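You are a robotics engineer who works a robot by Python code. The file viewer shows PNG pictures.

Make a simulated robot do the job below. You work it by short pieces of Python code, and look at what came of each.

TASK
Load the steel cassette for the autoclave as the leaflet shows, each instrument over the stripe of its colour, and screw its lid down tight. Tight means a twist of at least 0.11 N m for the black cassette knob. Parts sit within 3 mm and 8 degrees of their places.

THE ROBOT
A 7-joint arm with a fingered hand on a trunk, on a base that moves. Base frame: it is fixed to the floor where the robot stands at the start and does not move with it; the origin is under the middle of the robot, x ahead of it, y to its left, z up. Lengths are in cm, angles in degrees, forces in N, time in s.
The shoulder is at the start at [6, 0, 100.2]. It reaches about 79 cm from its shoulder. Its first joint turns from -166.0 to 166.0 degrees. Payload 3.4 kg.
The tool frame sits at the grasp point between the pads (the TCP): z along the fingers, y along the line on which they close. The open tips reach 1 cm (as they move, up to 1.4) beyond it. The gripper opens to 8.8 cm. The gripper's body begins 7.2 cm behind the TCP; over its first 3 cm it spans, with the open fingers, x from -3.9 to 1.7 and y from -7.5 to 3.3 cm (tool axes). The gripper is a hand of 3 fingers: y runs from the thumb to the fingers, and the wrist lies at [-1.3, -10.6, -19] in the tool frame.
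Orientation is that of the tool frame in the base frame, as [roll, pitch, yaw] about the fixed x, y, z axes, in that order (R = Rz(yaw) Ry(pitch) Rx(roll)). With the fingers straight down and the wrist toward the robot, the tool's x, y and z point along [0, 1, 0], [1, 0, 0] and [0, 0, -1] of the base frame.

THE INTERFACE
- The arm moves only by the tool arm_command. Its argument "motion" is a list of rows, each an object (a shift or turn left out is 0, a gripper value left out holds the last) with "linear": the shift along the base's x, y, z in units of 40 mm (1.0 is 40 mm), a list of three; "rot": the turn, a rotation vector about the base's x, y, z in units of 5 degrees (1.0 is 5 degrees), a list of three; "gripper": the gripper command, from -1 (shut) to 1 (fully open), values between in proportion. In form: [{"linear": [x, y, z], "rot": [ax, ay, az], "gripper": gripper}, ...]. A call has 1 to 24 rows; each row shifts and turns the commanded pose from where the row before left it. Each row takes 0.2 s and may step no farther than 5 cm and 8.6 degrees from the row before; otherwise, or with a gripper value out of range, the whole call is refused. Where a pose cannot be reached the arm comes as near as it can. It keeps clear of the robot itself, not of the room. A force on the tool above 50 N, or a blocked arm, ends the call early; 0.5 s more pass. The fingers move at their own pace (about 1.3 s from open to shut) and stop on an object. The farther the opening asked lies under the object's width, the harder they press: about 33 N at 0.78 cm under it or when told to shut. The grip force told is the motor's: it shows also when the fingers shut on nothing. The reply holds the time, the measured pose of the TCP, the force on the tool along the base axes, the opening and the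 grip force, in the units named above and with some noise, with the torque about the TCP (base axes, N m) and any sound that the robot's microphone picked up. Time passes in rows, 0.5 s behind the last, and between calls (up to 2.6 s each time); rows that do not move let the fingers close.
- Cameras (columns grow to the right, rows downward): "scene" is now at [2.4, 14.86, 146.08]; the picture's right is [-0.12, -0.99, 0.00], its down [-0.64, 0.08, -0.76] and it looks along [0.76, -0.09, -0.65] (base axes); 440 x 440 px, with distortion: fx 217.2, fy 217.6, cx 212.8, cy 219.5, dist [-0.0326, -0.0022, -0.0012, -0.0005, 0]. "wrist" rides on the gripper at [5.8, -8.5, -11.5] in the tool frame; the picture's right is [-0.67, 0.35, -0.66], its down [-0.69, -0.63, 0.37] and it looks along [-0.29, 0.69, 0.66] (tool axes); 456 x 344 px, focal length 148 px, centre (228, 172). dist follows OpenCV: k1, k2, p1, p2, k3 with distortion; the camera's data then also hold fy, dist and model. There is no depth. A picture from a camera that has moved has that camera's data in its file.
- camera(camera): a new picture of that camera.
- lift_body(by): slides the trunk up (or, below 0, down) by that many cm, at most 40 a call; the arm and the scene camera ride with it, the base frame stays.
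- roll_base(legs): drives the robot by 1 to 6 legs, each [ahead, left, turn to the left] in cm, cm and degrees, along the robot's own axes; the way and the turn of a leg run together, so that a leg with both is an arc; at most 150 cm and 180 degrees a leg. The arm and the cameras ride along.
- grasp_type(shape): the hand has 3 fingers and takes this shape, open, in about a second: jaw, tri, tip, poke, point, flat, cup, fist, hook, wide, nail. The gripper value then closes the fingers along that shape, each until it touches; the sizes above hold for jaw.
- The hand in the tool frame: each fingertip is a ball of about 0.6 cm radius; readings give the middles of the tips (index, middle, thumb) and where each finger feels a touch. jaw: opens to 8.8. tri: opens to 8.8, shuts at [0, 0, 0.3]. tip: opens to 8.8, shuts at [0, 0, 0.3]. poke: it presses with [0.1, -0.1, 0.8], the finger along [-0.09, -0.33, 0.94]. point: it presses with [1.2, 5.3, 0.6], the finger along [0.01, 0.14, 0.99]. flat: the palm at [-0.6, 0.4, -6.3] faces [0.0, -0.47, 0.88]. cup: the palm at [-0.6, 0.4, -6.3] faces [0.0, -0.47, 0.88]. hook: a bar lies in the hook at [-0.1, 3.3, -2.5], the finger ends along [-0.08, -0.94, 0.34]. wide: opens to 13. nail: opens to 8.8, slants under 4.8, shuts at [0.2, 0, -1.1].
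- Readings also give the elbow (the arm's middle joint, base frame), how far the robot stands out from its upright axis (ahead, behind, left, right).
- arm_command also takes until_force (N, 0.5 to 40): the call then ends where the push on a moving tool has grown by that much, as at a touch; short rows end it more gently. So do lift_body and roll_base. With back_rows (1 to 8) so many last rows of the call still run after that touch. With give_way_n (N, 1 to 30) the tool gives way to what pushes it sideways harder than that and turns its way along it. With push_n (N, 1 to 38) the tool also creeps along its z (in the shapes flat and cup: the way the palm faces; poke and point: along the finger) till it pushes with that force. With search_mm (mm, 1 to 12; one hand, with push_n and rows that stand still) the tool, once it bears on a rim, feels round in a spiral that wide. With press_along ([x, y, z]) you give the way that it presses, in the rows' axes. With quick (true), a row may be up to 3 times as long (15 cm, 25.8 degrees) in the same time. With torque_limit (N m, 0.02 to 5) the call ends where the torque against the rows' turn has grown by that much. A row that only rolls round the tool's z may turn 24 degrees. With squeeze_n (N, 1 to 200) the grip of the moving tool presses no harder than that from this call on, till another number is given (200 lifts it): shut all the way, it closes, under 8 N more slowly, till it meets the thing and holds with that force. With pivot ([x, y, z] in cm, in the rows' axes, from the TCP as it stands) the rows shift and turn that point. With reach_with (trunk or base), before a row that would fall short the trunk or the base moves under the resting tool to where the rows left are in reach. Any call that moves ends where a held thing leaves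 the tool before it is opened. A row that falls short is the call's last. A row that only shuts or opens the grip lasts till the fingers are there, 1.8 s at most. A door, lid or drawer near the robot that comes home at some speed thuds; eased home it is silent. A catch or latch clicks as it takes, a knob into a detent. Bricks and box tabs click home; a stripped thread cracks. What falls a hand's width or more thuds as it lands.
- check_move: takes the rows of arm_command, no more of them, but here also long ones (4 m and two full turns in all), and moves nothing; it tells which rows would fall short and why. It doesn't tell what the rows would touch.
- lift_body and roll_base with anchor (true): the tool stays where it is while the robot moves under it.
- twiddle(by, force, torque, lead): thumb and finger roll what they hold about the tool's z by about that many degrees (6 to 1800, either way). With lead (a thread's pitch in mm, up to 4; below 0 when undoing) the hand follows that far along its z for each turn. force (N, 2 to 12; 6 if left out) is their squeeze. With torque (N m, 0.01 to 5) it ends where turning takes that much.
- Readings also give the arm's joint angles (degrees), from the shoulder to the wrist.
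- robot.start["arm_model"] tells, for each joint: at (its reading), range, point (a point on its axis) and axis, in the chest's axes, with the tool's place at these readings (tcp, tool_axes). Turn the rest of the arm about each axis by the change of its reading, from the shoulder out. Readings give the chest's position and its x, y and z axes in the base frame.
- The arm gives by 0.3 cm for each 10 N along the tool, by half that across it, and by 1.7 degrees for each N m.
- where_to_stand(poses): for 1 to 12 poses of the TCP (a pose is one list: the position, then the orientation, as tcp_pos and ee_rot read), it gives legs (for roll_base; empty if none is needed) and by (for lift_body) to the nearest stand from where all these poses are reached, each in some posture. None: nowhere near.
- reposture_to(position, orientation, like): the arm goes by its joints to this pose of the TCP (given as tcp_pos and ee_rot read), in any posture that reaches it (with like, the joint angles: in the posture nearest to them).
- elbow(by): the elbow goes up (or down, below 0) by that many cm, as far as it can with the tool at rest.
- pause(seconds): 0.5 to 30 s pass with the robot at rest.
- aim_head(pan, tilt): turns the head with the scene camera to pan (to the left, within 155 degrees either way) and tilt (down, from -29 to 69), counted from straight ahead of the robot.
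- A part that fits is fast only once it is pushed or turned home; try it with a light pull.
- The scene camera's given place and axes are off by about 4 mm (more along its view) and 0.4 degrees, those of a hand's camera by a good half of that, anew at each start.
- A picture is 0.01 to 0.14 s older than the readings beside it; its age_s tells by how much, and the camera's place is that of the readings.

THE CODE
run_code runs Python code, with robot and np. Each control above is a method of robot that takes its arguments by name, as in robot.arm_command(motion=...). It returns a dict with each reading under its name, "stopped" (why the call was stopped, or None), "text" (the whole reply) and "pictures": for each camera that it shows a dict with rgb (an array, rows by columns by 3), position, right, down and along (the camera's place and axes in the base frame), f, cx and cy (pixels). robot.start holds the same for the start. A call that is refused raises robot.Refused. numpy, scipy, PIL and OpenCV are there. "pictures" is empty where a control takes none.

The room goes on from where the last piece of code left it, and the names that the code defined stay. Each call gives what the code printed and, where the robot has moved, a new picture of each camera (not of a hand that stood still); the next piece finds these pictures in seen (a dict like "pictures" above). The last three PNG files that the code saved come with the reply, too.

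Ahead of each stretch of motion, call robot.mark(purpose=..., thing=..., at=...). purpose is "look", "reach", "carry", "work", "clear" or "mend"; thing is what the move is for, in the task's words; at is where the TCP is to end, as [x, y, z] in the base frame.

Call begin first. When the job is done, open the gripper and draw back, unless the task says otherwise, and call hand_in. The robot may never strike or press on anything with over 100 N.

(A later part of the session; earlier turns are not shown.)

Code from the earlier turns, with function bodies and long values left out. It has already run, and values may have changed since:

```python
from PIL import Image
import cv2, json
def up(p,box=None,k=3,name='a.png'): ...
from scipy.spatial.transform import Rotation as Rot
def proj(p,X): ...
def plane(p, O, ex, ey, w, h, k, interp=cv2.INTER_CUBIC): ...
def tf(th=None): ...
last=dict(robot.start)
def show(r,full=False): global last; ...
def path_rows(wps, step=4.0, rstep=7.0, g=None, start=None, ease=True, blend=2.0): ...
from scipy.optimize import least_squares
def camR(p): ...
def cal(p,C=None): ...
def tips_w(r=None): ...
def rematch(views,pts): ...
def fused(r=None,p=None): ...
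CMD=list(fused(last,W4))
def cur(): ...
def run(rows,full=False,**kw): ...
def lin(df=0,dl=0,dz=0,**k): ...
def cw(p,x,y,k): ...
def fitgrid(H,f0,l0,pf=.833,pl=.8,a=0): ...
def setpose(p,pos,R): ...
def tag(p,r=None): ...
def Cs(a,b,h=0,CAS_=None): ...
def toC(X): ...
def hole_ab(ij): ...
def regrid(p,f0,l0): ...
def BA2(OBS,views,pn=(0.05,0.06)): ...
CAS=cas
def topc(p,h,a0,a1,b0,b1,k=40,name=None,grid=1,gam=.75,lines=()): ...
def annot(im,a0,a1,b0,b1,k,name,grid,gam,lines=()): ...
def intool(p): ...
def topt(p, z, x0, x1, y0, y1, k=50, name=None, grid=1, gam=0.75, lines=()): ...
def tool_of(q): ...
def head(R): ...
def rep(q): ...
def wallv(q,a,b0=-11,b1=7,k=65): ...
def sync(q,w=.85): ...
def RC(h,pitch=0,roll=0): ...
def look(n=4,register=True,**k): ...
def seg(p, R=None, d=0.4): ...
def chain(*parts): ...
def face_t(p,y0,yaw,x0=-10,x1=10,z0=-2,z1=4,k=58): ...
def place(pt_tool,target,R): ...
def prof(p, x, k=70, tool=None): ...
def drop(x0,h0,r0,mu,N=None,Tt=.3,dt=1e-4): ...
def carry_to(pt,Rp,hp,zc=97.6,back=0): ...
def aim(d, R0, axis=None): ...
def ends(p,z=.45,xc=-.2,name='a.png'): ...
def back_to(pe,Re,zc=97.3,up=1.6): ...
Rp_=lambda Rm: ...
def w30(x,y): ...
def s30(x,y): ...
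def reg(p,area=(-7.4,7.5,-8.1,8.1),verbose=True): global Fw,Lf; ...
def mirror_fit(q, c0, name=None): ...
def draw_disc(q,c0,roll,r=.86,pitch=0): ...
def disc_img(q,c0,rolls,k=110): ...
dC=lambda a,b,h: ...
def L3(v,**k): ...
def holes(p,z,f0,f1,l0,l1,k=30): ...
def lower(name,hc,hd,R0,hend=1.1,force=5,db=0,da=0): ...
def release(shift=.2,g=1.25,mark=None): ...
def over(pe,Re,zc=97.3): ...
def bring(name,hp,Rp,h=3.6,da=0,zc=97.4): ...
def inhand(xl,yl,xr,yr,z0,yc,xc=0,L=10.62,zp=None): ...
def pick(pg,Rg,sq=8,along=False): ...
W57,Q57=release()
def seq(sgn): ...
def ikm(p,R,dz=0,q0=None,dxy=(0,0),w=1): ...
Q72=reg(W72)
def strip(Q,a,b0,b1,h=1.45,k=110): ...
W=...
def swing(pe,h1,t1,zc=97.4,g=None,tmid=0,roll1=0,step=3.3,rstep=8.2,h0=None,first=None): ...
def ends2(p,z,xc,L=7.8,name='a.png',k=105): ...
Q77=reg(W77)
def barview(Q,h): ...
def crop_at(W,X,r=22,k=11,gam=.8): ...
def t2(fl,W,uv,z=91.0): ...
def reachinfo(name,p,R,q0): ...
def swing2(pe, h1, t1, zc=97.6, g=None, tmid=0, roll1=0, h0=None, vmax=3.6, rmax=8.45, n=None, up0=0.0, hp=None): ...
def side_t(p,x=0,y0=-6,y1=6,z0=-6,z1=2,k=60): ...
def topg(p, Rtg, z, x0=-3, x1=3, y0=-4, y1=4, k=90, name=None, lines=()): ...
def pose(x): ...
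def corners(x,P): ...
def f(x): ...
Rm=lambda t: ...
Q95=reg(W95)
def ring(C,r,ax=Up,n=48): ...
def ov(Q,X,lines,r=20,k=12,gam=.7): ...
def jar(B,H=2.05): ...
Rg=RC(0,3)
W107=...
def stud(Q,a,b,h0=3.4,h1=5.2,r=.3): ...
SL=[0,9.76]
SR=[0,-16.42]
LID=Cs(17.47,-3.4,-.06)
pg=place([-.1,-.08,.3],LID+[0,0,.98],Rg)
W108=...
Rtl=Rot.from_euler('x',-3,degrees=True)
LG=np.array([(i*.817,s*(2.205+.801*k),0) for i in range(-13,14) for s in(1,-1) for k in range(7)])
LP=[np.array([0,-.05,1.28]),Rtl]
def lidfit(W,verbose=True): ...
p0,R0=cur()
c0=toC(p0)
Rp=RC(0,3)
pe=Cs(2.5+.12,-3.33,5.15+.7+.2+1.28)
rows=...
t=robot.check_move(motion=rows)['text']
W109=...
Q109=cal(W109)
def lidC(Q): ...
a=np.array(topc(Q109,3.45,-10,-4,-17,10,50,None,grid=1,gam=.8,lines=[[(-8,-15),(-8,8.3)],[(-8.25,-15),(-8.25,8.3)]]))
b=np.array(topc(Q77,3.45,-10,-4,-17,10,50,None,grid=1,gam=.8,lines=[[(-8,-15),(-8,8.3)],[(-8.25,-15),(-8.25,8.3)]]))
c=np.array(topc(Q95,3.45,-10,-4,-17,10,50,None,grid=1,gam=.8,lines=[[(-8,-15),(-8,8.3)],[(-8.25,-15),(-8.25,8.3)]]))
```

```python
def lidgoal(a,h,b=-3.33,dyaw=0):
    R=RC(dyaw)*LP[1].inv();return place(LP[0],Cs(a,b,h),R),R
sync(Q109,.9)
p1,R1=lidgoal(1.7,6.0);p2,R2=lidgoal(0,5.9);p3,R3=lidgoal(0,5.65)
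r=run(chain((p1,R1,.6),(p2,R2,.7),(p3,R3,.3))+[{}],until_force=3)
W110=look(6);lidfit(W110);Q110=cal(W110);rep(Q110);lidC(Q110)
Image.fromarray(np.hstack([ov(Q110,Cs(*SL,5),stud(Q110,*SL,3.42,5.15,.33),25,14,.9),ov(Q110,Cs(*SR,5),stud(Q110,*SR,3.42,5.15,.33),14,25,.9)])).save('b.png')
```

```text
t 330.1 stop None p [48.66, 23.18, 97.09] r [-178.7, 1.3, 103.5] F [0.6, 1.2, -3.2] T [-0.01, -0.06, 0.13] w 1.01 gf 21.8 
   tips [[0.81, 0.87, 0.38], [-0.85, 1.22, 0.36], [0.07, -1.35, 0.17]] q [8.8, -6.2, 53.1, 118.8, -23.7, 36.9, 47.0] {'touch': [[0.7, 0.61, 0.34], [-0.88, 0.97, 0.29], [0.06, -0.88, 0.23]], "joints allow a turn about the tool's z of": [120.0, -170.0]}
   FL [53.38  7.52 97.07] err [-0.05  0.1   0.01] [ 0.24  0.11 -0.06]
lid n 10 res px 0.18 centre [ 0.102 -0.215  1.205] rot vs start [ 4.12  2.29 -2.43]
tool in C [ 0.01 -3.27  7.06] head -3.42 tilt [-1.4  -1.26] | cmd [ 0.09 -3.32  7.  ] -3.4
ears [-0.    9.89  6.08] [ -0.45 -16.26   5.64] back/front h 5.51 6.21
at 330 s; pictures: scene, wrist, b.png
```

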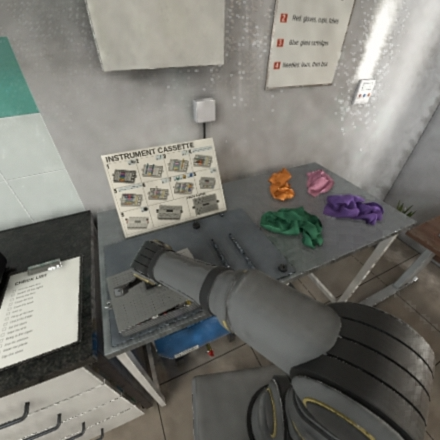

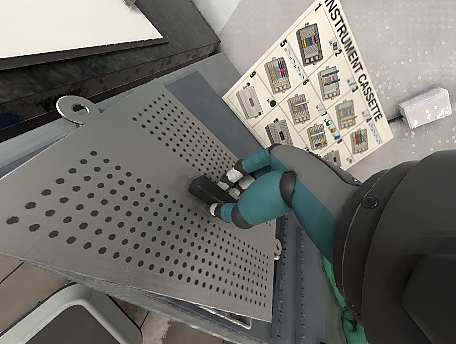

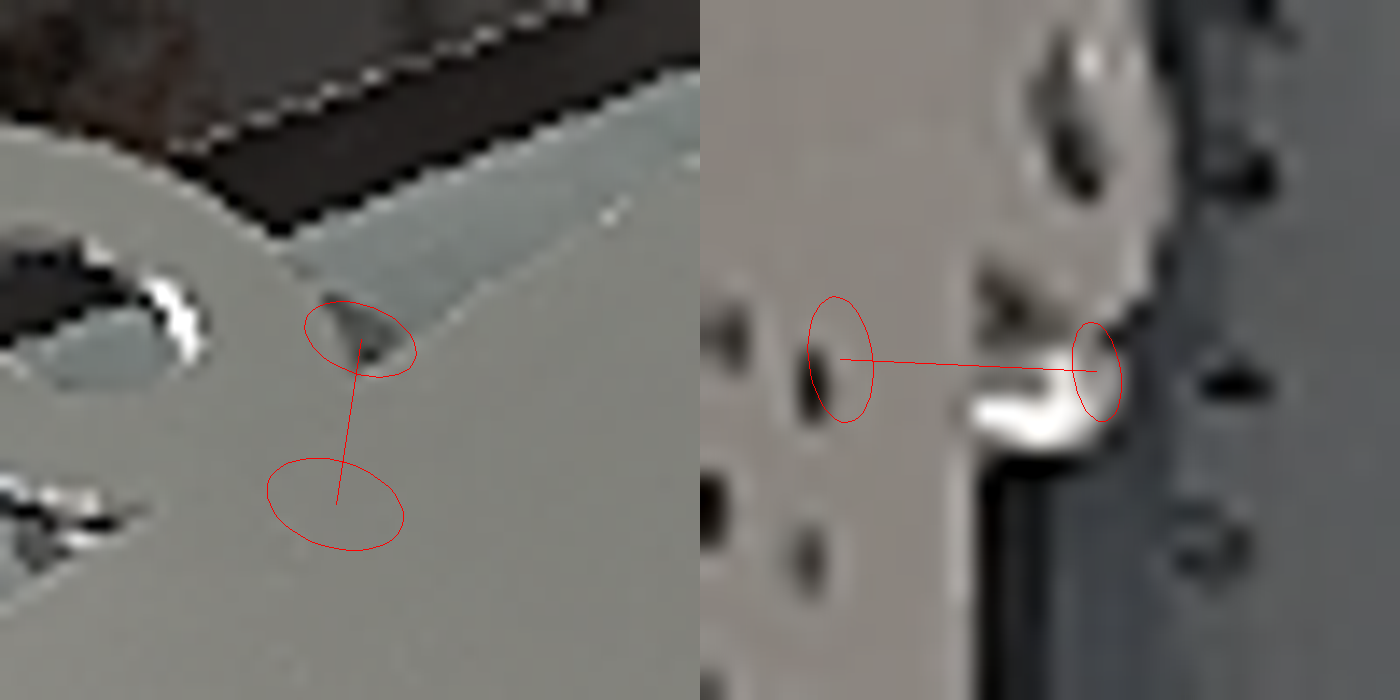

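```python
def lidinit(W,rng=(6,6,9)):
    q=intool(W);g=W['rgb'].astype(np.float32).mean(2)
    d=(cv2.GaussianBlur(g,(0,0),4)-cv2.GaussianBlur(g,(0,0),1.0))/(cv2.GaussianBlur(g,(0,0),4)+5)
    G=LG[(LG[:,1]<0)|(LG[:,0]>1.5)];from scipy.ndimage import map_coordinates
    c=np.array([0,-.08,.3])
    def sc(x,sel):
        R=Rtl*Rot.from_rotvec(np.radians(x[:3]));p=c+R.apply([0,0,1.03])+x[3:]
        uv=proj(q,p+R.apply(G[sel]));return map_coordinates(d,[uv[:,1],uv[:,0]],order=1,mode='constant').mean(),p,R
    from scipy.optimize import differential_evolution
    sel=np.arange(len(G))
    s=differential_evolution(lambda x:-sc(x,sel)[0],[(-rng[0],rng[0]),(-rng[1],rng[1]),(-rng[2],rng[2]),(-.3,.3),(-.3,.3),(-.3,.4)],popsize=40,maxiter=120,seed=1,tol=1e-3)
    v,p,R=sc(s.x,sel);print('init',s.x.round(2),round(v,3));LP[0],LP[1]=p,R
lidinit(W110,(8,8,12));lidfit(W110);lidC(Q110)
topg(W110,LP[1],LP[1].inv().apply(LP[0])[2],-15,15,-9,9,38,name='a.png')
```

```text
init [ 1.89  4.12 -9.59  0.12 -0.07  0.07] 0.346
lid n 273 res px 0.07 centre [ 0.174 -0.126  1.402] rot vs start [ 1.76  4.08 -9.6 ]
ears [-1.56  9.86  6.25] [  1.29 -16.11   5.07] back/front h 5.66 5.66
at 330 s; pictures: a.png
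```

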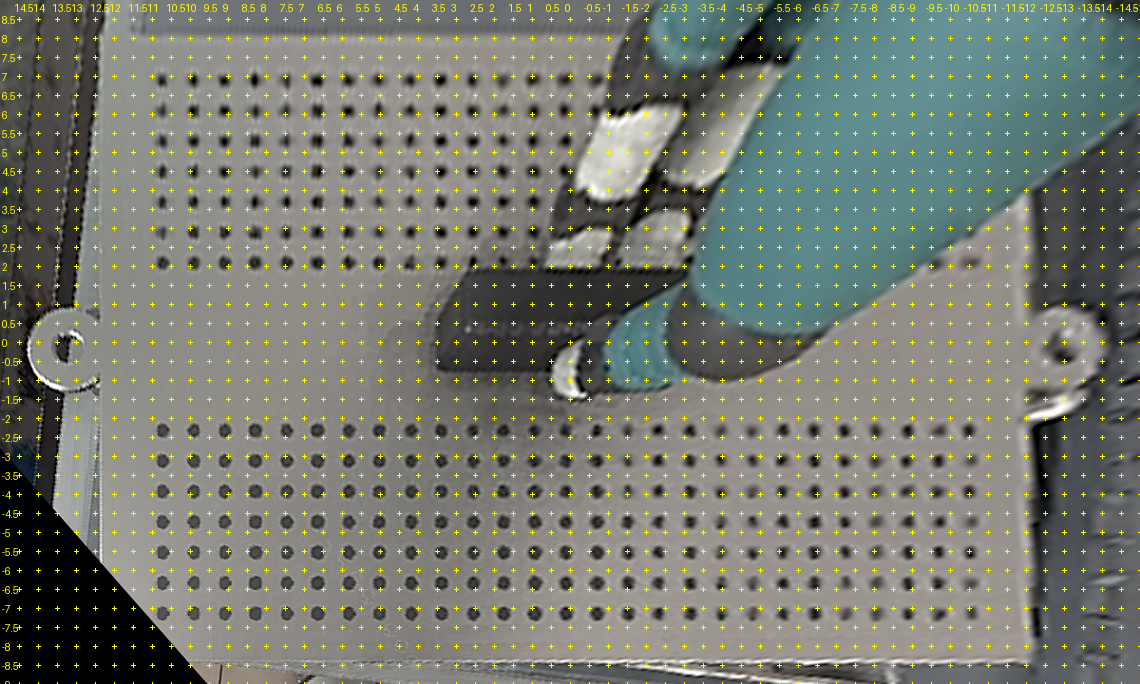

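```python
sync(Q110,.8);p0,R0=cur()
robot.mark(purpose='mend',thing='lid',at=list((p0+dC(.8,0,.8)).round(1)))
Ra=Rot.from_rotvec(-tf(CAS[3])[0]*np.radians(2.5))
r=run(chain((p0+dC(.8,0,.1),R0,.5),(p0+dC(.9,0,.8),Ra*R0,.4))+[{}],until_force=4)
W111=look(6);lidinit(W111,(8,8,12));lidfit(W111);Q111=cal(W111);rep(Q111);lidC(Q111)
```

```text
t 331.7 stop None p [49.56, 23.38, 97.96] r [-178.7, 3.8, 103.4] F [-0.6, 0.1, -2.8] T [-0.03, -0.03, -0.08] w 1.0 gf 22.3 
   tips [[-0.03, 1.1, 0.26], [-1.06, 0.83, 0.16], [0.75, -0.99, 0.21]] q [9.1, -2.8, 55.0, 114.9, -29.6, 41.2, 49.9] {'touch': [[0.25, 0.87, 0.35], [-0.72, 0.54, 0.08], [0.5, -0.67, 0.25]], "joints allow a turn about the tool's z of": [110.0, -160.0]}
   FL [54.32  7.46 97.95] err [ 0.06 -0.01  0.05] [ 0.11  0.12 -0.14]
init [-4.08 -7.94  1.98 -0.11 -0.3   0.4 ] 0.026
lid n 11 res px 0.17 centre [-0.183 -0.252  1.59 ] rot vs start [-2.81 -7.43  2.57]
tool in C [ 1.   -3.28  7.9 ] head -3.59 tilt [-1.49 -3.69] | cmd [ 0.95 -3.29  7.86] -3.47
ears [2.16 9.2  3.83] [ -0.76 -16.31   8.84] back/front h 7.03 5.64
at 332 s; pictures: scene, wrist
```

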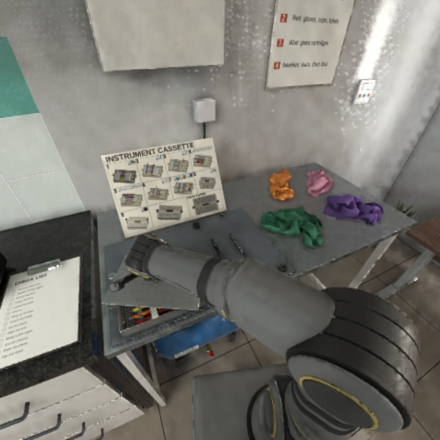

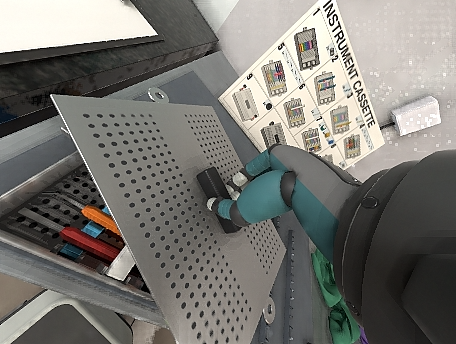

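```python
up(W111,None,2.6,'c.png')
q=intool(W111)
obj=np.array([[13.08,0,0],[-13.08,0,0],[12.2,-8.25,0],[12.2,8.25,0]]);uv=np.array([[158.5,95.5],[269,311],[50.5,95],[211,107]])
def f(x):
    R=Rtl*Rot.from_rotvec(np.radians(x[:3]));return (proj(q,x[3:]+R.apply(obj))-uv).ravel()
s=least_squares(f,[0,0,25,0,0,1.3]);print(s.x.round(2),s.fun.round(1))
LP[0],LP[1]=s.x[3:],Rtl*Rot.from_rotvec(np.radians(s.x[:3]))
lidfit(W111);lidC(Q111);P_,R_=tool_of(Q111);print([toC(P_+R_.apply(LP[0]+LP[1].apply(c))).round(2) for c in([12.2,-8.25,0],[12.2,8.25,0],[-12.2,-8.25,0],[-12.2,8.25,0])])
topg(W111,LP[1],LP[1].inv().apply(LP[0])[2],-15,15,-9,9,38,name='a.png');print(last['text'])
```

```text
[ 3.53 -0.36 24.77  0.43 -0.16  1.46] [-0.3  0.7  0.  -0.1 -0.1 -0.3  0.6 -0.1]
lid n 260 res px 0.08 centre [ 0.249 -0.102  1.403] rot vs start [ 3.97  0.77 24.  ]
ears [6.92 8.46 5.85] [ -5.16 -14.71   7.13] back/front h 6.36 6.62
[array([-0.8 , 11.5 ,  6.02]), array([13.83,  3.87,  5.76]), array([-12.06, -10.11,   7.22]), array([  2.56, -17.75,   6.96])]
t: 331.7
tcp_pos: [49.56, 23.38, 97.96]
ee_rot: [-178.7, 3.8, 103.4]
wrist_force: [-0.6, 0.1, -2.8]
torque: [-0.03, -0.03, -0.08]
width: 1.0
gripper_force: 22.3
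shape: jaw
fingertips: [[-0.03, 1.1, 0.26], [-1.06, 0.83, 0.16], [0.75, -0.99, 0.21]]
touch: [[0.25, 0.87, 0.35], [-0.72, 0.54, 0.08], [0.5, -0.67, 0.25]]
joint angles: [9.1, -2.8, 55.0, 114.9, -29.6, 41.2, 49.9]
elbow: [18.73, -0.21, 126.44]
joints allow a turn about the tool's z of: [110.0, -160.0]
trunk travel left (down, up): [-47.6, 11.4]
robot x, y, heading: [11.8, -3.1, 0.0]
stands out: [42.7, 26.6, 32.5, 26.6]
chest position: [11.49, -2.83, 100.21]
chest axes: [[1.0, 0.0, 0.0004], [0.0, 1.0, -0.001], [-0.0004, 0.001, 1.0]]
head pan, tilt: [-6.7, 40.4]
at 332 s; pictures: c.png, a.png
```

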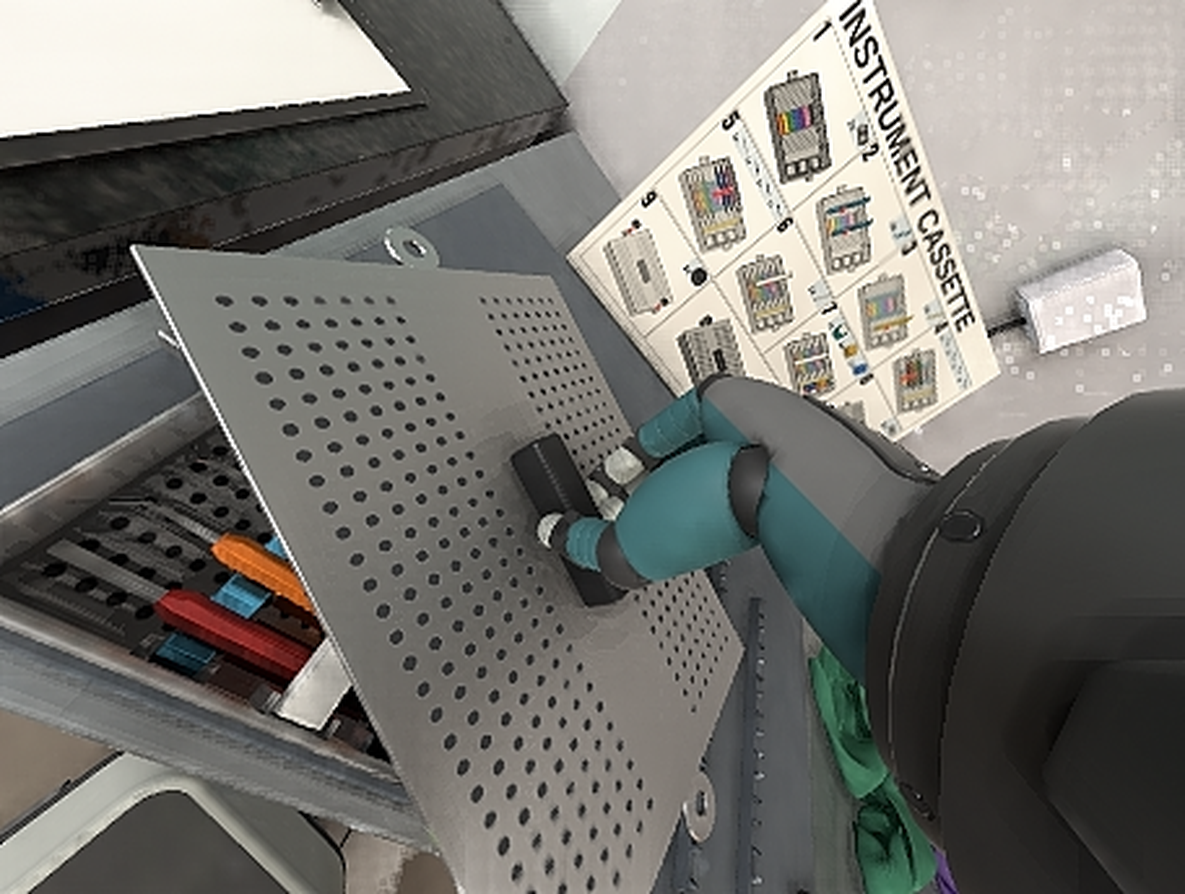

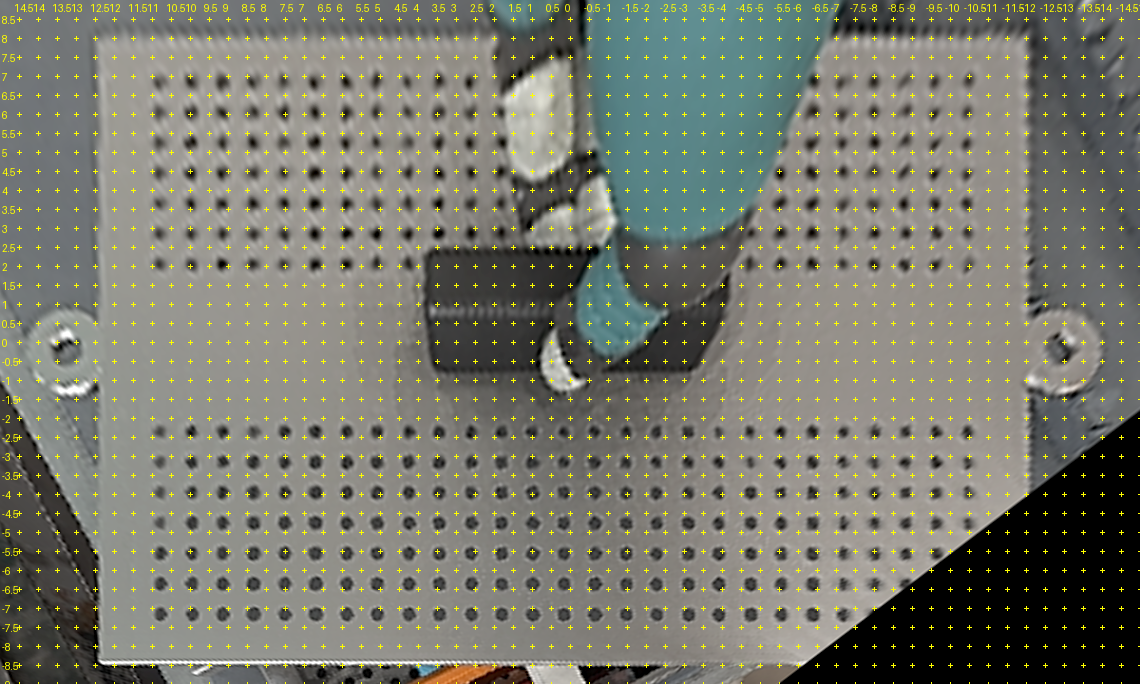

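```python
sync(Q111,.8);p0,R0=cur()
robot.mark(purpose='mend',thing='lid',at=list((p0+dC(0,-.6,.5)).round(1)))
r=run([L3(dC(0,-.3,.25),gripper=-1),L3(dC(0,-.3,.25)),{},{},{}],squeeze_n=12)
def lidany(W,guess=None):
    best=None
    q=intool(W);g=W['rgb'].astype(np.float32).mean(2)
    d=(cv2.GaussianBlur(g,(0,0),4)-cv2.GaussianBlur(g,(0,0),1.0))/(cv2.GaussianBlur(g,(0,0),4)+5)
    G=LG[(LG[:,1]<0)|(LG[:,0]>1.5)];from scipy.ndimage import map_coordinates
    from scipy.optimize import minimize
    c=np.array([0,-.08,.3])
    def sc(x):
        R=Rtl*Rot.from_rotvec(np.radians(x[:3]));p=c+R.apply([0,0,1.08])+x[3:]*.1
        uv=proj(q,p+R.apply(G));return -map_coordinates(d,[uv[:,1],uv[:,0]],order=1,mode='constant').mean()
    cand=sorted((sc(np.array([rx,ry,rz,tx,0,0.])),rx,ry,rz,tx) for rz in np.arange(-14,32,1.) for rx in(-3,-1,1,3,5,7) for ry in(-4,-2,0,2,4,6) for tx in(0,1.5,3))[:8]
    res=[minimize(sc,[rx,ry,rz,tx,0,0],method='Powell') for _,rx,ry,rz,tx in cand];s=min(res,key=lambda s:s.fun);x=s.x
    R=Rtl*Rot.from_rotvec(np.radians(x[:3]));LP[0],LP[1]=c+R.apply([0,0,1.08])+x[3:]*.1,R;print('score',round(-s.fun,3))
    return lidfit(W)
W112=look(4);lidany(W112);Q112=cal(W112);rep(Q112);lidC(Q112)
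```

```text
t 332.8 stop None p [49.77, 22.73, 98.5] r [-178.8, 3.8, 103.4] F [-0.2, -0.1, -4.1] T [0.03, -0.02, 0.04] w 1.2 gf 12.4 
   tips [[0.44, 0.98, 0.31], [-0.93, 1.22, 0.29], [-0.15, -1.33, 0.25]] q [9.3, -4.4, 53.6, 115.1, -26.7, 40.9, 46.8] {'mean force': [-0.27, 0.01, -3.31], 'touch': [[0.43, 0.6, 0.25], [-0.95, 0.84, 0.31], [-0.15, -0.86, 0.12]], "joints allow a turn about the tool's z of": [110.0, -160.0]}
   FL [54.32  6.81 98.45] err [-0.   -0.06 -0.  ] [ 0.03 -0.01 -0.08]
score 0.32
lid n 273 res px 0.08 centre [ 0.068 -0.177  1.48 ] rot vs start [ 6.08  6.05 -6.02]
tool in C [ 0.98 -3.96  8.33] head -3.63 tilt [-1.48 -3.65] | cmd [ 0.99 -3.9   8.39] -3.57
ears [0.24 9.08 7.41] [  1.3  -17.03   6.29] back/front h 6.22 7.48
at 333 s; pictures: scene, wrist
```

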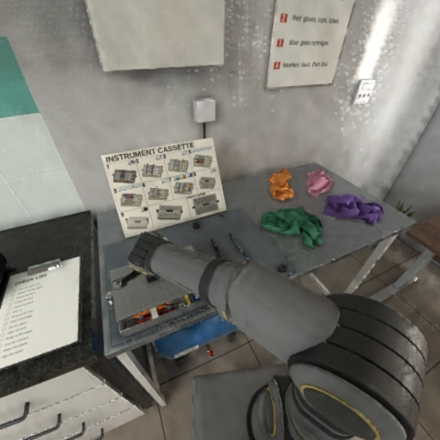

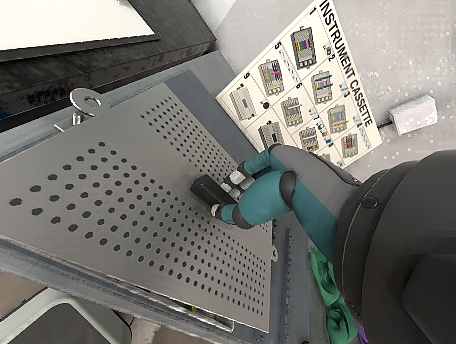

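```python
print([ (p.get('age_s'),float(np.abs(p['rgb'].astype(float)-W112['rgb']).mean().round(2))) for p in W112['all']])
for i in range(2):
    r=show(robot.pause(seconds=.6))
    W=look(2);lidany(W)
W113=W;Q113=cal(W113);rep(Q113);lidC(Q113)
```

```text
Traceback (most recent call last):
  File "code164", line 1, in <module>
    print([ (p.get('age_s'),float(np.abs(p['rgb'].astype(float)-W112['rgb']).mean().round(2))) for p in W112['all']])
                                                                                                        ~~~~^^^^^^^
KeyError: 'all'
at 333 s; pictures: none, as the robot has not moved
```

```python
for i in range(2):
    r=show(robot.pause(seconds=.6))
    W=look(1);lidany(W)
W113=W;Q113=cal(W113);rep(Q113);lidC(Q113)
```

```text
t 333.4 stop None p [49.77, 22.73, 98.5] r [-178.8, 3.8, 103.4] F [1.2, 0.5, -3.2] T [-0.01, 0.01, -0.02] w 1.11 gf 12.2 
   tips [[0.44, 1.11, 0.3], [-0.93, 1.22, 0.29], [-0.17, -1.27, 0.29]] q [9.3, -4.4, 53.6, 115.1, -26.7, 40.9, 46.8] {'mean force': [0.11, 0.06, -3.55], 'touch': [[0.42, 0.72, 0.32], [-0.9, 0.82, 0.29], [0.0, -0.86, 0.31]]}
score 0.319
lid n 272 res px 0.07 centre [ 0.081 -0.169  1.507] rot vs start [ 5.74  6.08 -5.81]
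t 334.0 stop None p [49.77, 22.73, 98.5] r [-178.8, 3.8, 103.4] F [0.8, -0.5, -4.4] T [-0.04, -0.03, 0.03] w 1.11 gf 11.9 
   tips [[0.44, 1.11, 0.3], [-0.93, 1.22, 0.29], [-0.17, -1.27, 0.29]] q [9.3, -4.4, 53.6, 115.1, -26.7, 40.9, 46.8] {'mean force': [-0.17, -0.02, -3.29], 'touch': [[0.4, 0.7, 0.32], [-0.86, 0.79, 0.33], [-0.06, -0.95, 0.3]]}
score 0.318
lid n 271 res px 0.08 centre [ 0.081 -0.168  1.509] rot vs start [ 5.71  6.05 -5.86]
tool in C [ 0.98 -3.96  8.32] head -3.63 tilt [-1.48 -3.65] | cmd [ 0.99 -3.9   8.39] -3.57
ears [0.28 9.1  7.37] [  1.27 -17.02   6.26] back/front h 6.24 7.39
at 334 s; pictures: scene, wrist
```

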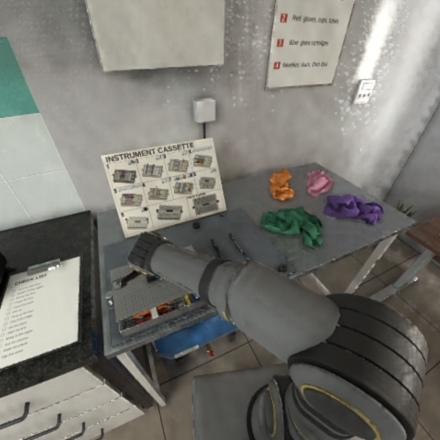

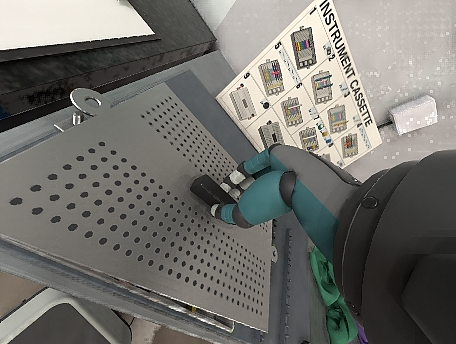

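```python
sync(Q113,.9)
p1,R1=lidgoal(0,6.05)
robot.mark(purpose='carry',thing='lid',at=list(lidgoal(0,3.65)[0].round(1)))
p0,R0=cur()
rows=path_rows([(p0+(p1-p0)*[.6,.6,.25],Rot.from_rotvec(.75*(R1*R0.inv()).as_rotvec())*R0),(p1,R1)],step=.35,rstep=1.3);print(len(rows))
r=run(rows+[{}],until_force=3)
W114=look(4);lidany(W114);Q114=cal(W114);rep(Q114);lidC(Q114)
Image.fromarray(np.hstack([ov(Q114,Cs(*SL,5),stud(Q114,*SL,3.42,5.15,.33),25,14,.9),ov(Q114,Cs(*SR,5),stud(Q114,*SR,3.42,5.15,.33),14,25,.9)])).save('b.png')
```

```text
7
t 335.9 stop None p [48.62, 23.33, 97.75] r [176.8, 5.9, 101.1] F [0.4, 0.9, -2.8] T [-0.01, 0.01, 0.01] w 1.11 gf 12.0 
   tips [[0.41, 0.95, 0.31], [-0.93, 1.22, 0.29], [-0.17, -1.27, 0.29]] q [9.7, -6.7, 58.2, 119.1, -35.6, 40.0, 59.3] {'touch': [[0.39, 0.73, 0.32], [-0.91, 0.81, 0.27], [-0.06, -0.98, 0.31]], "joints allow a turn about the tool's z of": [120.0, -180.0]}
   FL [53.39  7.64 97.69] err [-0.03  0.15  0.07] [-0.17 -0.09  0.35]
score 0.305
lid n 272 res px 0.07 centre [ 0.085 -0.174  1.513] rot vs start [ 5.76  6.22 -5.78]
tool in C [ 0.13 -3.18  7.66] head -5.47 tilt [ 2.53 -6.18] | cmd [ 0.09 -3.23  7.58] -5.87
ears [-0.04  9.84  6.13] [  0.11 -16.32   6.14] back/front h 6.14 6.13
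at 336 s; pictures: scene, wrist, b.png
```

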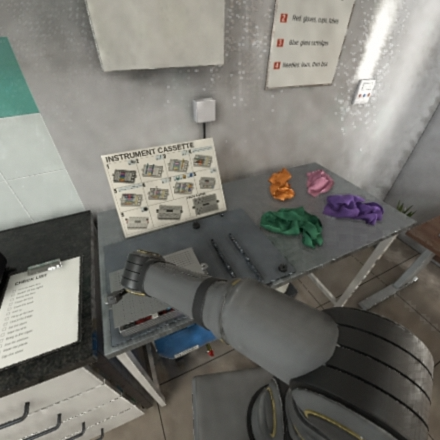

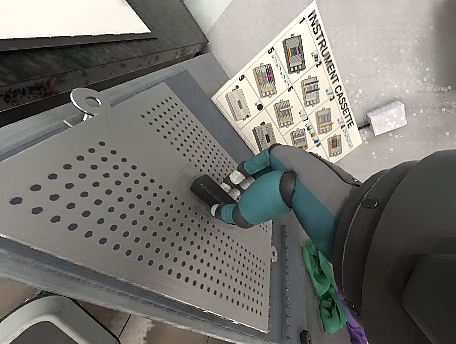

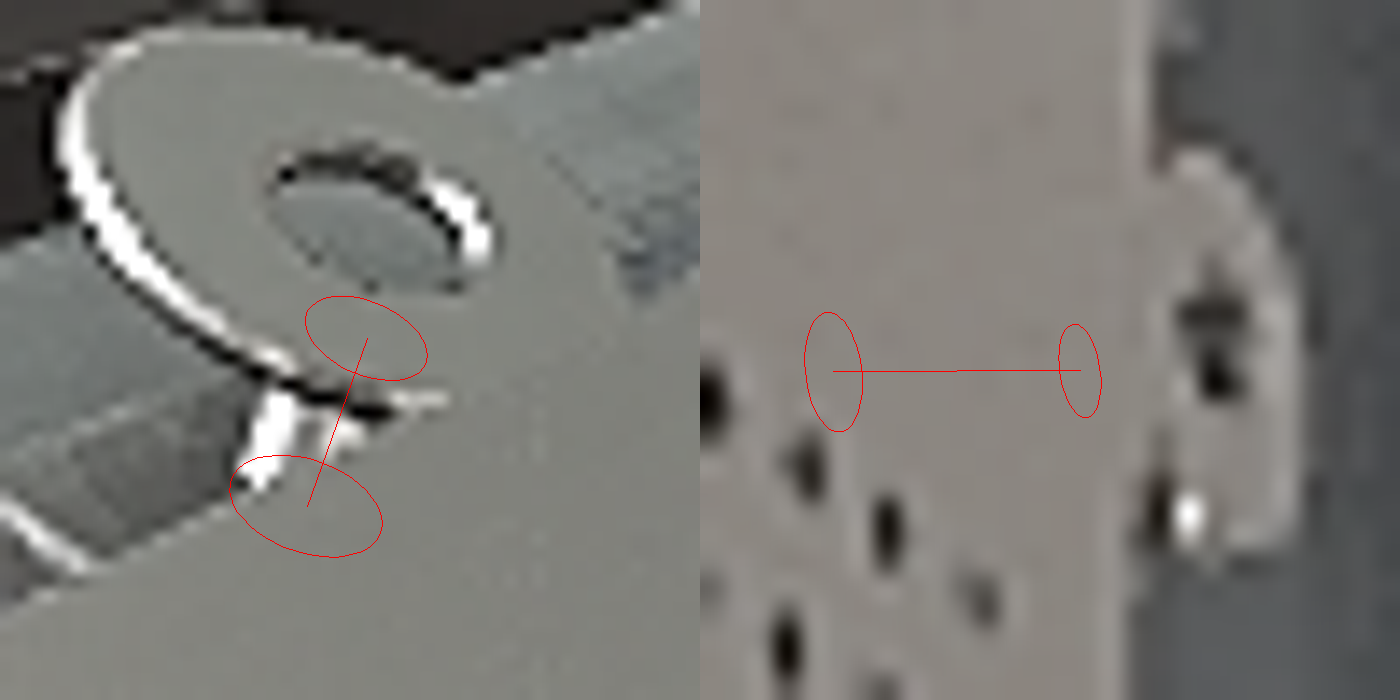

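```python
W114=look(12);lidfit(W114);Q114=cal(W114);lidC(Q114)
ims=[np.array(topc(Q,3.42,-2.5,2,8,12,115,None,grid=.5,gam=1)) for Q in(Q114,Q57,Q72)]
Image.fromarray(np.hstack(ims)).save('a.png');print([toC(Q['position']).round(2) for Q in(Q114,Q57,Q72)])
```

```text
lid n 272 res px 0.07 centre [ 0.085 -0.174  1.513] rot vs start [ 5.76  6.22 -5.78]
ears [-0.04  9.84  6.13] [  0.11 -16.32   6.14] back/front h 6.14 6.13
[array([-8.49,  4.97, 17.88]), array([-6.69,  6.25, 16.06]), array([-7.64,  5.95, 14.58])]
at 336 s; pictures: a.png
```

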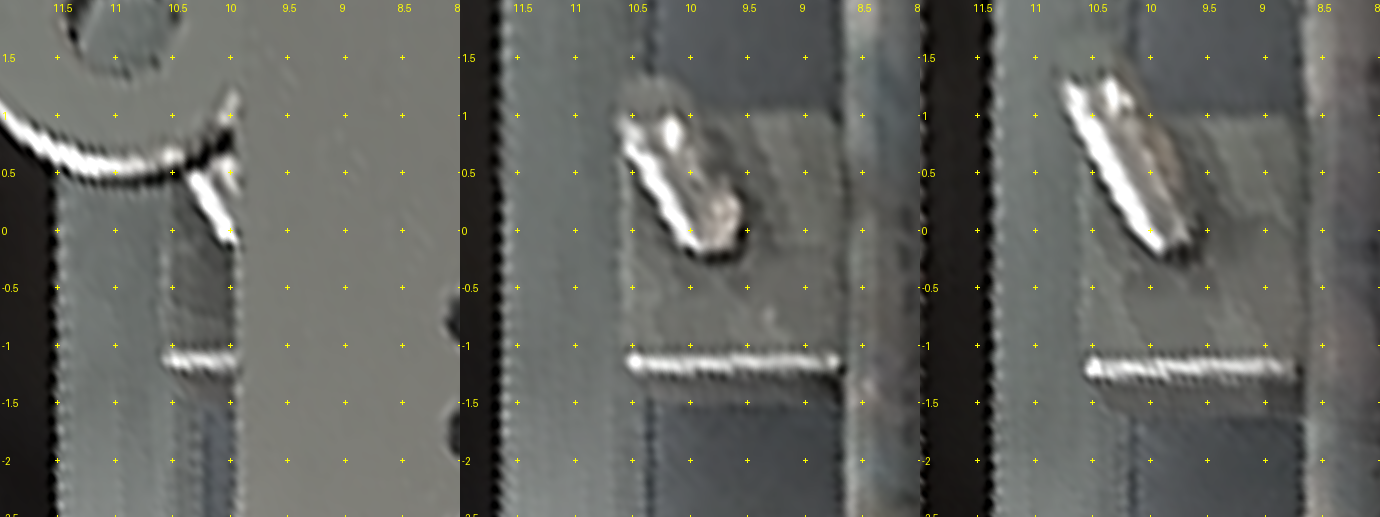

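```python
p0,R0=cur();Ra=Rot.from_euler('z',-.33,degrees=True)
r=run(chain((p0+dC(-.01,-.09,-.3),Ra*R0,.2),(p0+dC(-.01,-.09,-1.25),None,.14))+[{}],until_force=2)
W115=look(4);lidfit(W115);Q115=cal(W115);rep(Q115);lidC(Q115)
Image.fromarray(np.hstack([ov(Q115,Cs(*SL,5),stud(Q115,*SL,3.42,5.15,.33),25,14,.9),ov(Q115,Cs(*SR,5),stud(Q115,*SR,3.42,5.15,.33),14,25,.9)])).save('b.png')
```

```text
t 337.8 stop stopped in row 7: the force on the tool changed by as much as was asked; the commanded pose now lies on the row's line, as far along as the tool got p [48.51, 23.16, 97.07] r [176.7, 6.0, 100.7] F [0.5, 0.1, -2.5] T [-0.02, 0.03, -0.02] w 1.2 gf 11.9 
   tips [[0.43, 1.05, 0.27], [-0.93, 1.22, 0.29], [0.0, -1.18, 0.17]] q [10.1, -6.0, 59.1, 119.8, -37.6, 39.8, 61.7] {'touch': [[0.49, 0.78, 0.4], [-0.9, 0.82, 0.26], [0.0, -0.85, 0.22]], "joints allow a turn about the tool's z of": [120.0, -20.0], 'stopped in row 7': "the force on the tool changed by as much as was asked; the commanded pose now lies on the row's line, as far along as the tool got"}
   FL [53.28  7.56 97.06] err [-0.13  0.12  0.67] [-0.26 -0.17  0.28]
lid n 271 res px 0.08 centre [ 0.153 -0.145  1.495] rot vs start [ 6.42  6.05 -2.69]
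tool in C [-0.01 -3.29  7.02] head -5.91 tilt [ 2.56 -6.26] | cmd [-0.05 -3.2   7.  ] -6.2
ears [0.67 9.78 5.5 ] [ -0.81 -16.34   5.53] back/front h 5.46 5.56
at 338 s; pictures: scene, wrist, b.png
```

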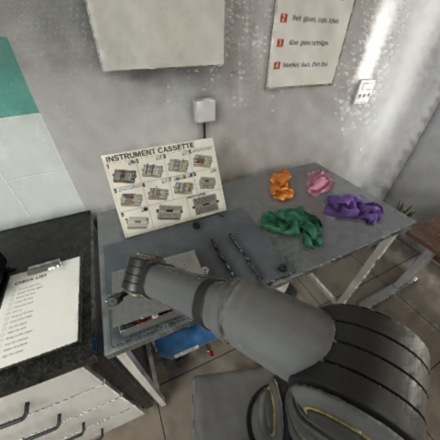

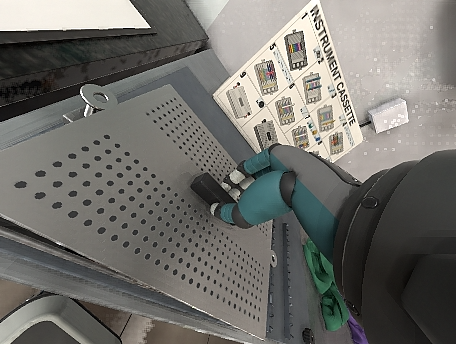

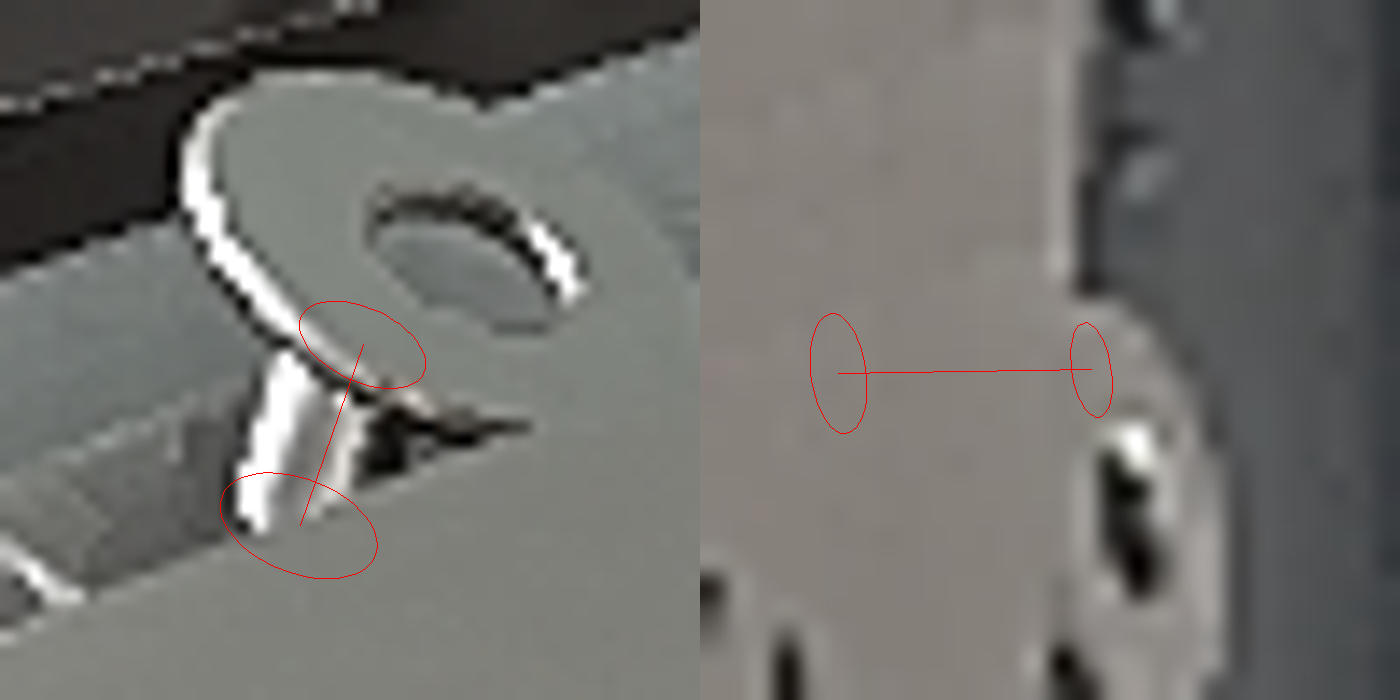

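```python
sync(Q115,.9)
robot.mark(purpose='work',thing='lid',at=list(lidgoal(0,3.65)[0].round(1)))
rows=[dict(linear=list(dC(.07,-.04,0)/4/5),rot=[0,0,.8/5]) for i in range(5)]+[{}]
r=run(rows,full=True,push_n=1,press_along=[0,0,-1])
W116=look(4);lidany(W116);Q116=cal(W116);rep(Q116);lidC(Q116)
Image.fromarray(np.hstack([ov(Q116,Cs(*SL,5),stud(Q116,*SL,3.42,5.15,.33),25,14,.9),ov(Q116,Cs(*SR,5),stud(Q116,*SR,3.42,5.15,.33),14,25,.9)])).save('b.png')
```

```text
t: 339.3
tcp_pos: [48.75, 23.07, 97.08]
ee_rot: [176.8, 6.2, 104.4]
wrist_force: [-0.5, 0.3, -3.2]
torque: [0.04, 0.0, 0.01]
width: 1.17
gripper_force: 11.8
shape: jaw
fingertips: [[0.43, 1.05, 0.27], [-0.93, 1.22, 0.29], [0.0, -1.2, 0.21]]
touch: [[0.54, 0.69, 0.36], [-0.84, 0.71, 0.33], [0.03, -0.94, 0.36]]
joint angles: [9.2, -7.0, 56.6, 120.7, -34.7, 36.4, 55.6]
elbow: [16.59, 0.14, 126.45]
joints allow a turn about the tool's z of: [130.0, -20.0]
trunk travel left (down, up): [-47.6, 11.4]
robot x, y, heading: [11.8, -3.1, 0.0]
stands out: [41.8, 26.6, 32.2, 26.6]
chest position: [11.49, -2.83, 100.21]
chest axes: [[1.0, 0.0, 0.0005], [0.0, 1.0, -0.001], [-0.0005, 0.001, 1.0]]
head pan, tilt: [-6.7, 40.4]
   FL [53.47  7.43 97.04] err [ 0.09 -0.02 -0.04] [-0.22  0.05 -0.27]
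score 0.303
lid n 272 res px 0.08 centre [ 0.138 -0.169  1.512] rot vs start [ 6.22  6.1  -3.38]
tool in C [ 0.21 -3.35  7.03] head -2.2 tilt [ 2.92 -6.28] | cmd [ 0.14 -3.33  6.98] -1.94
ears [-0.14  9.7   5.44] [  0.39 -16.45   5.56] back/front h 5.47 5.53
at 339 s; pictures: scene, wrist, b.png
```

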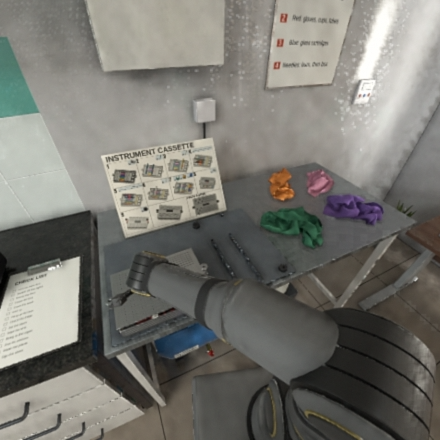

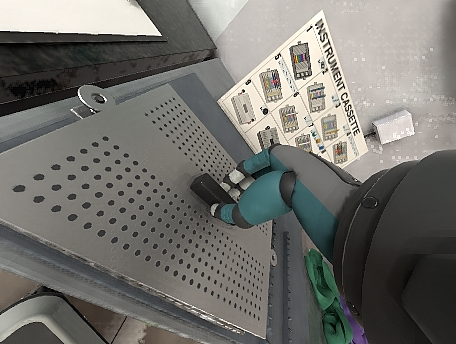

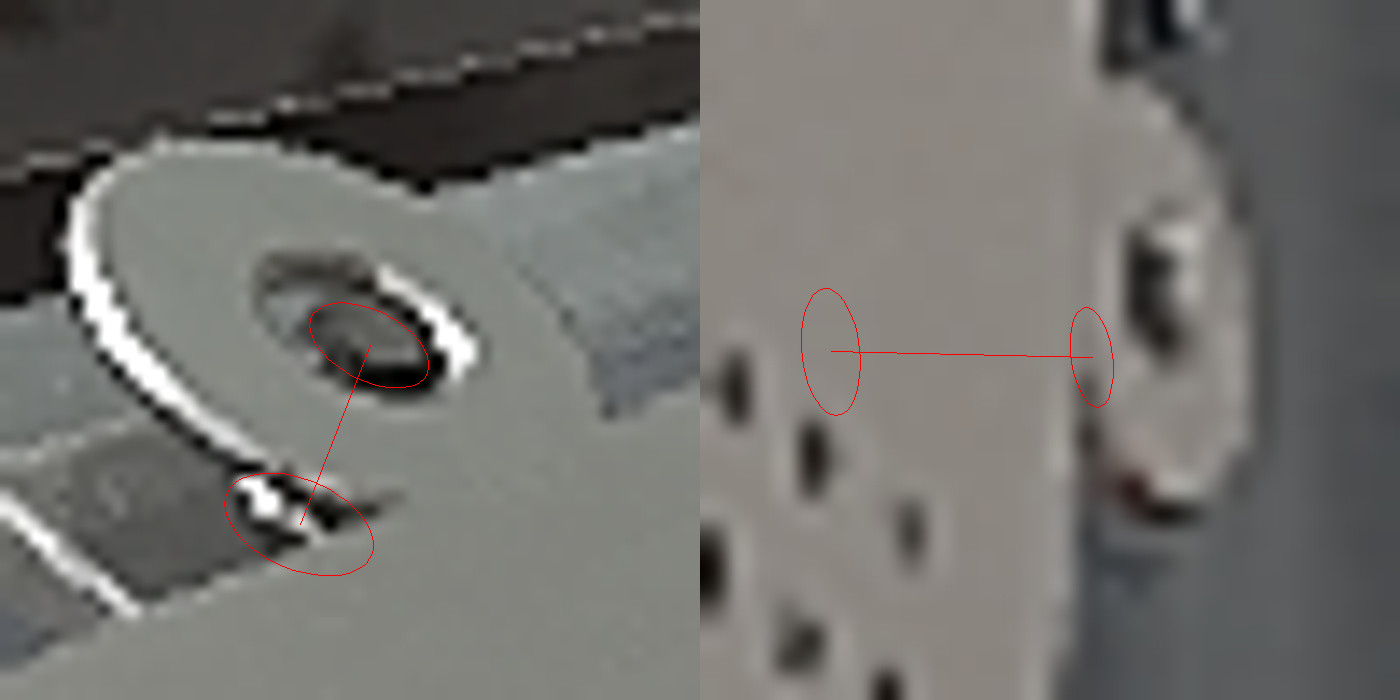

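```python
sync(Q116,.9);p0,R0=cur();F_=tf(CAS[3])[0]
R1=Rot.from_rotvec(-F_*np.radians(.7))*Rot.from_euler('z',-.5,degrees=True)*R0
R2=Rot.from_rotvec(-F_*np.radians(.7))*Rot.from_euler('z',-1.05,degrees=True)*R0
r=run(chain((p0+dC(-.03,.04,-.08),R1,.1),(p0+dC(-.12,.05,-.15),R2,.06),(p0+dC(-.12,.05,-.7),None,.14))+[{}],until_force=3)
W117=look(4);lidany(W117);Q117=cal(W117);rep(Q117);lidC(Q117)
Image.fromarray(np.hstack([ov(Q117,Cs(*SL,5),stud(Q117,*SL,3.42,5.15,.33),25,14,.9),ov(Q117,Cs(*SR,5),stud(Q117,*SR,3.42,5.15,.33),14,25,.9)])).save('b.png')
```

```text
t 341.2 stop None p [48.62, 23.1, 96.24] r [176.9, 6.6, 103.6] F [-0.4, -0.4, -3.3] T [-0.02, 0.0, 0.06] w 1.18 gf 12.3 
   tips [[0.43, 1.05, 0.27], [-0.93, 1.22, 0.29], [0.0, -1.2, 0.21]] q [10.0, -5.3, 58.7, 121.1, -38.8, 37.2, 60.1] {'touch': [[0.57, 0.63, 0.34], [-0.92, 0.79, 0.34], [0.01, -0.89, 0.27]], "joints allow a turn about the tool's z of": [130.0, -20.0]}
   FL [53.38  7.51 96.22] err [-0.04  0.04 -0.15] [0.24 0.17 0.24]
score 0.302
lid n 272 res px 0.08 centre [ 0.146 -0.169  1.519] rot vs start [ 6.2   6.44 -3.36]
tool in C [ 0.06 -3.29  6.22] head -2.9 tilt [ 2.7  -6.76] | cmd [ 0.08 -3.29  6.28] -3.18
ears [-0.13  9.76  4.61] [  0.06 -16.4    4.77] back/front h 4.64 4.74
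at 341 s; pictures: scene, wrist, b.png
```

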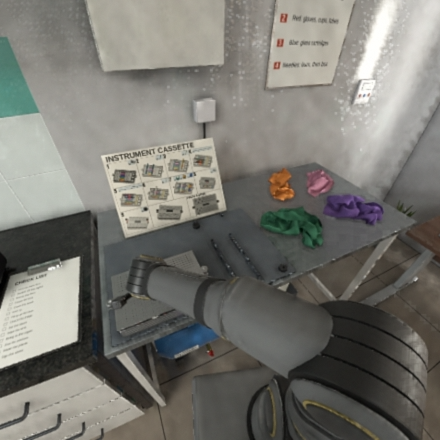

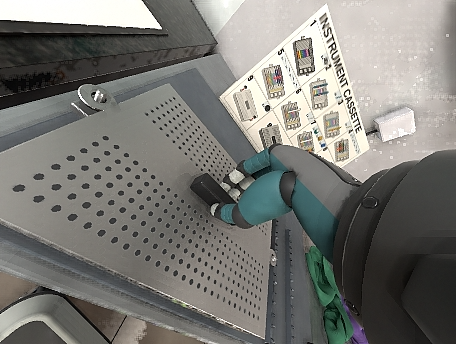

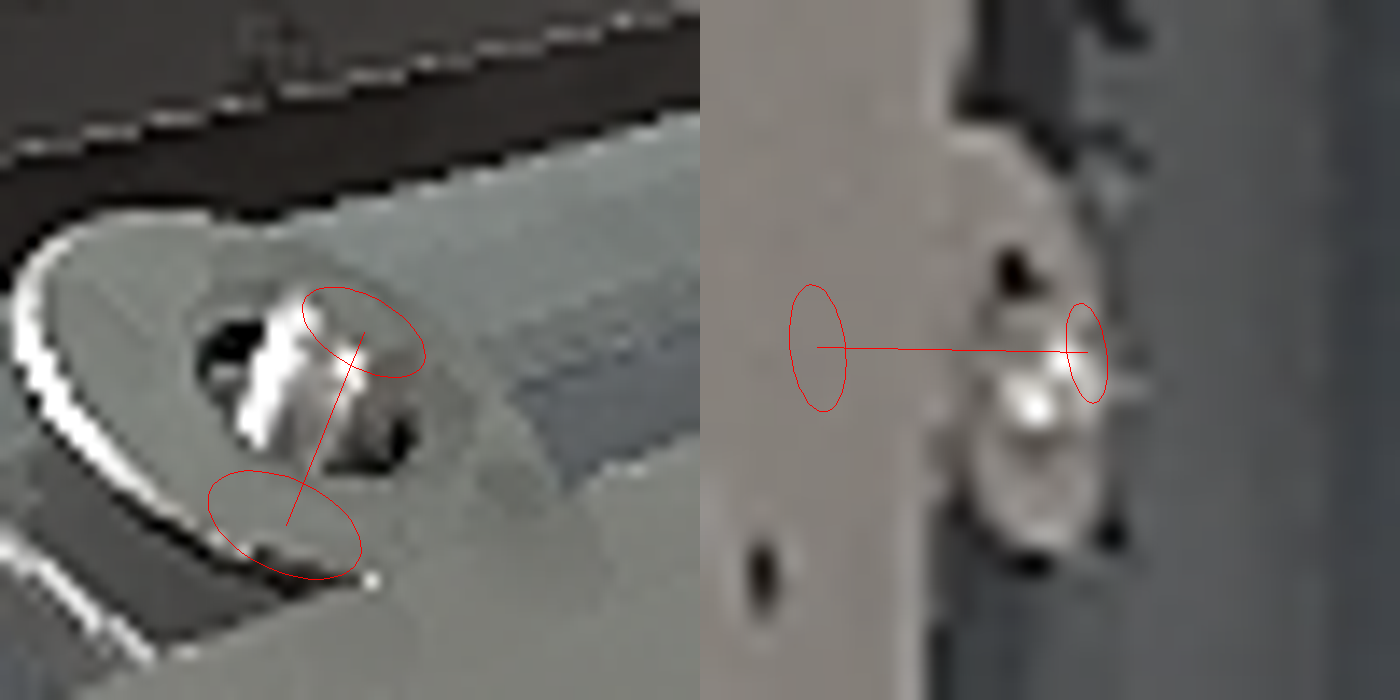

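```python
sync(Q117,.8);p0,R0=cur()
R1=Rot.from_rotvec(F_*np.radians(.35))*Rot.from_euler('z',-.35,degrees=True)*R0
r=run(chain((p0+dC(.03,0,-.5),R1,.25),(p0+dC(.03,0,-1.4),None,.13)),until_force=5)
W118=look(4);lidany(W118);Q118=cal(W118);rep(Q118);lidC(Q118)
Image.fromarray(np.hstack([ov(Q118,Cs(*SL,5),stud(Q118,*SL,3.42,5.15,.33),25,14,.9),ov(Q118,Cs(*SR,5),stud(Q118,*SR,3.42,5.15,.33),14,25,.9)])).save('b.png')
```

```text
t 344.0 stop stopped in row 10: the force on the tool changed by as much as was asked; the commanded pose now lies on the row's line, as far along as the tool got p [48.53, 23.19, 95.23] r [176.6, 6.3, 103.1] F [-1.3, 0.7, -1.0] T [0.01, 0.0, -0.01] w 1.19 gf 12.4 
   tips [[0.43, 1.05, 0.27], [-0.93, 1.22, 0.29], [0.06, -1.22, 0.15]] q [10.6, -3.8, 60.0, 122.5, -43.0, 36.3, 65.0] {'touch': [[0.45, 0.7, 0.37], [-0.88, 0.83, 0.27], [-0.01, -0.87, 0.19]], "joints allow a turn about the tool's z of": [130.0, -10.0], 'stopped in row 10': "the force on the tool changed by as much as was asked; the commanded pose now lies on the row's line, as far along as the tool got"}
   FL [53.33  7.54 95.22] err [-0.09  0.07  0.33] [ 0.04 -0.25 -0.13]
score 0.306
lid n 272 res px 0.08 centre [ 0.159 -0.159  1.484] rot vs start [ 6.09  6.43 -3.26]
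tool in C [ 0.01 -3.21  5.18] head -3.43 tilt [ 2.91 -6.42] | cmd [-0.   -3.22  5.16] -3.33
ears [-0.02  9.87  3.68] [ -0.1  -16.29   3.68] back/front h 3.68 3.67
at 344 s; pictures: scene, wrist, b.png
```

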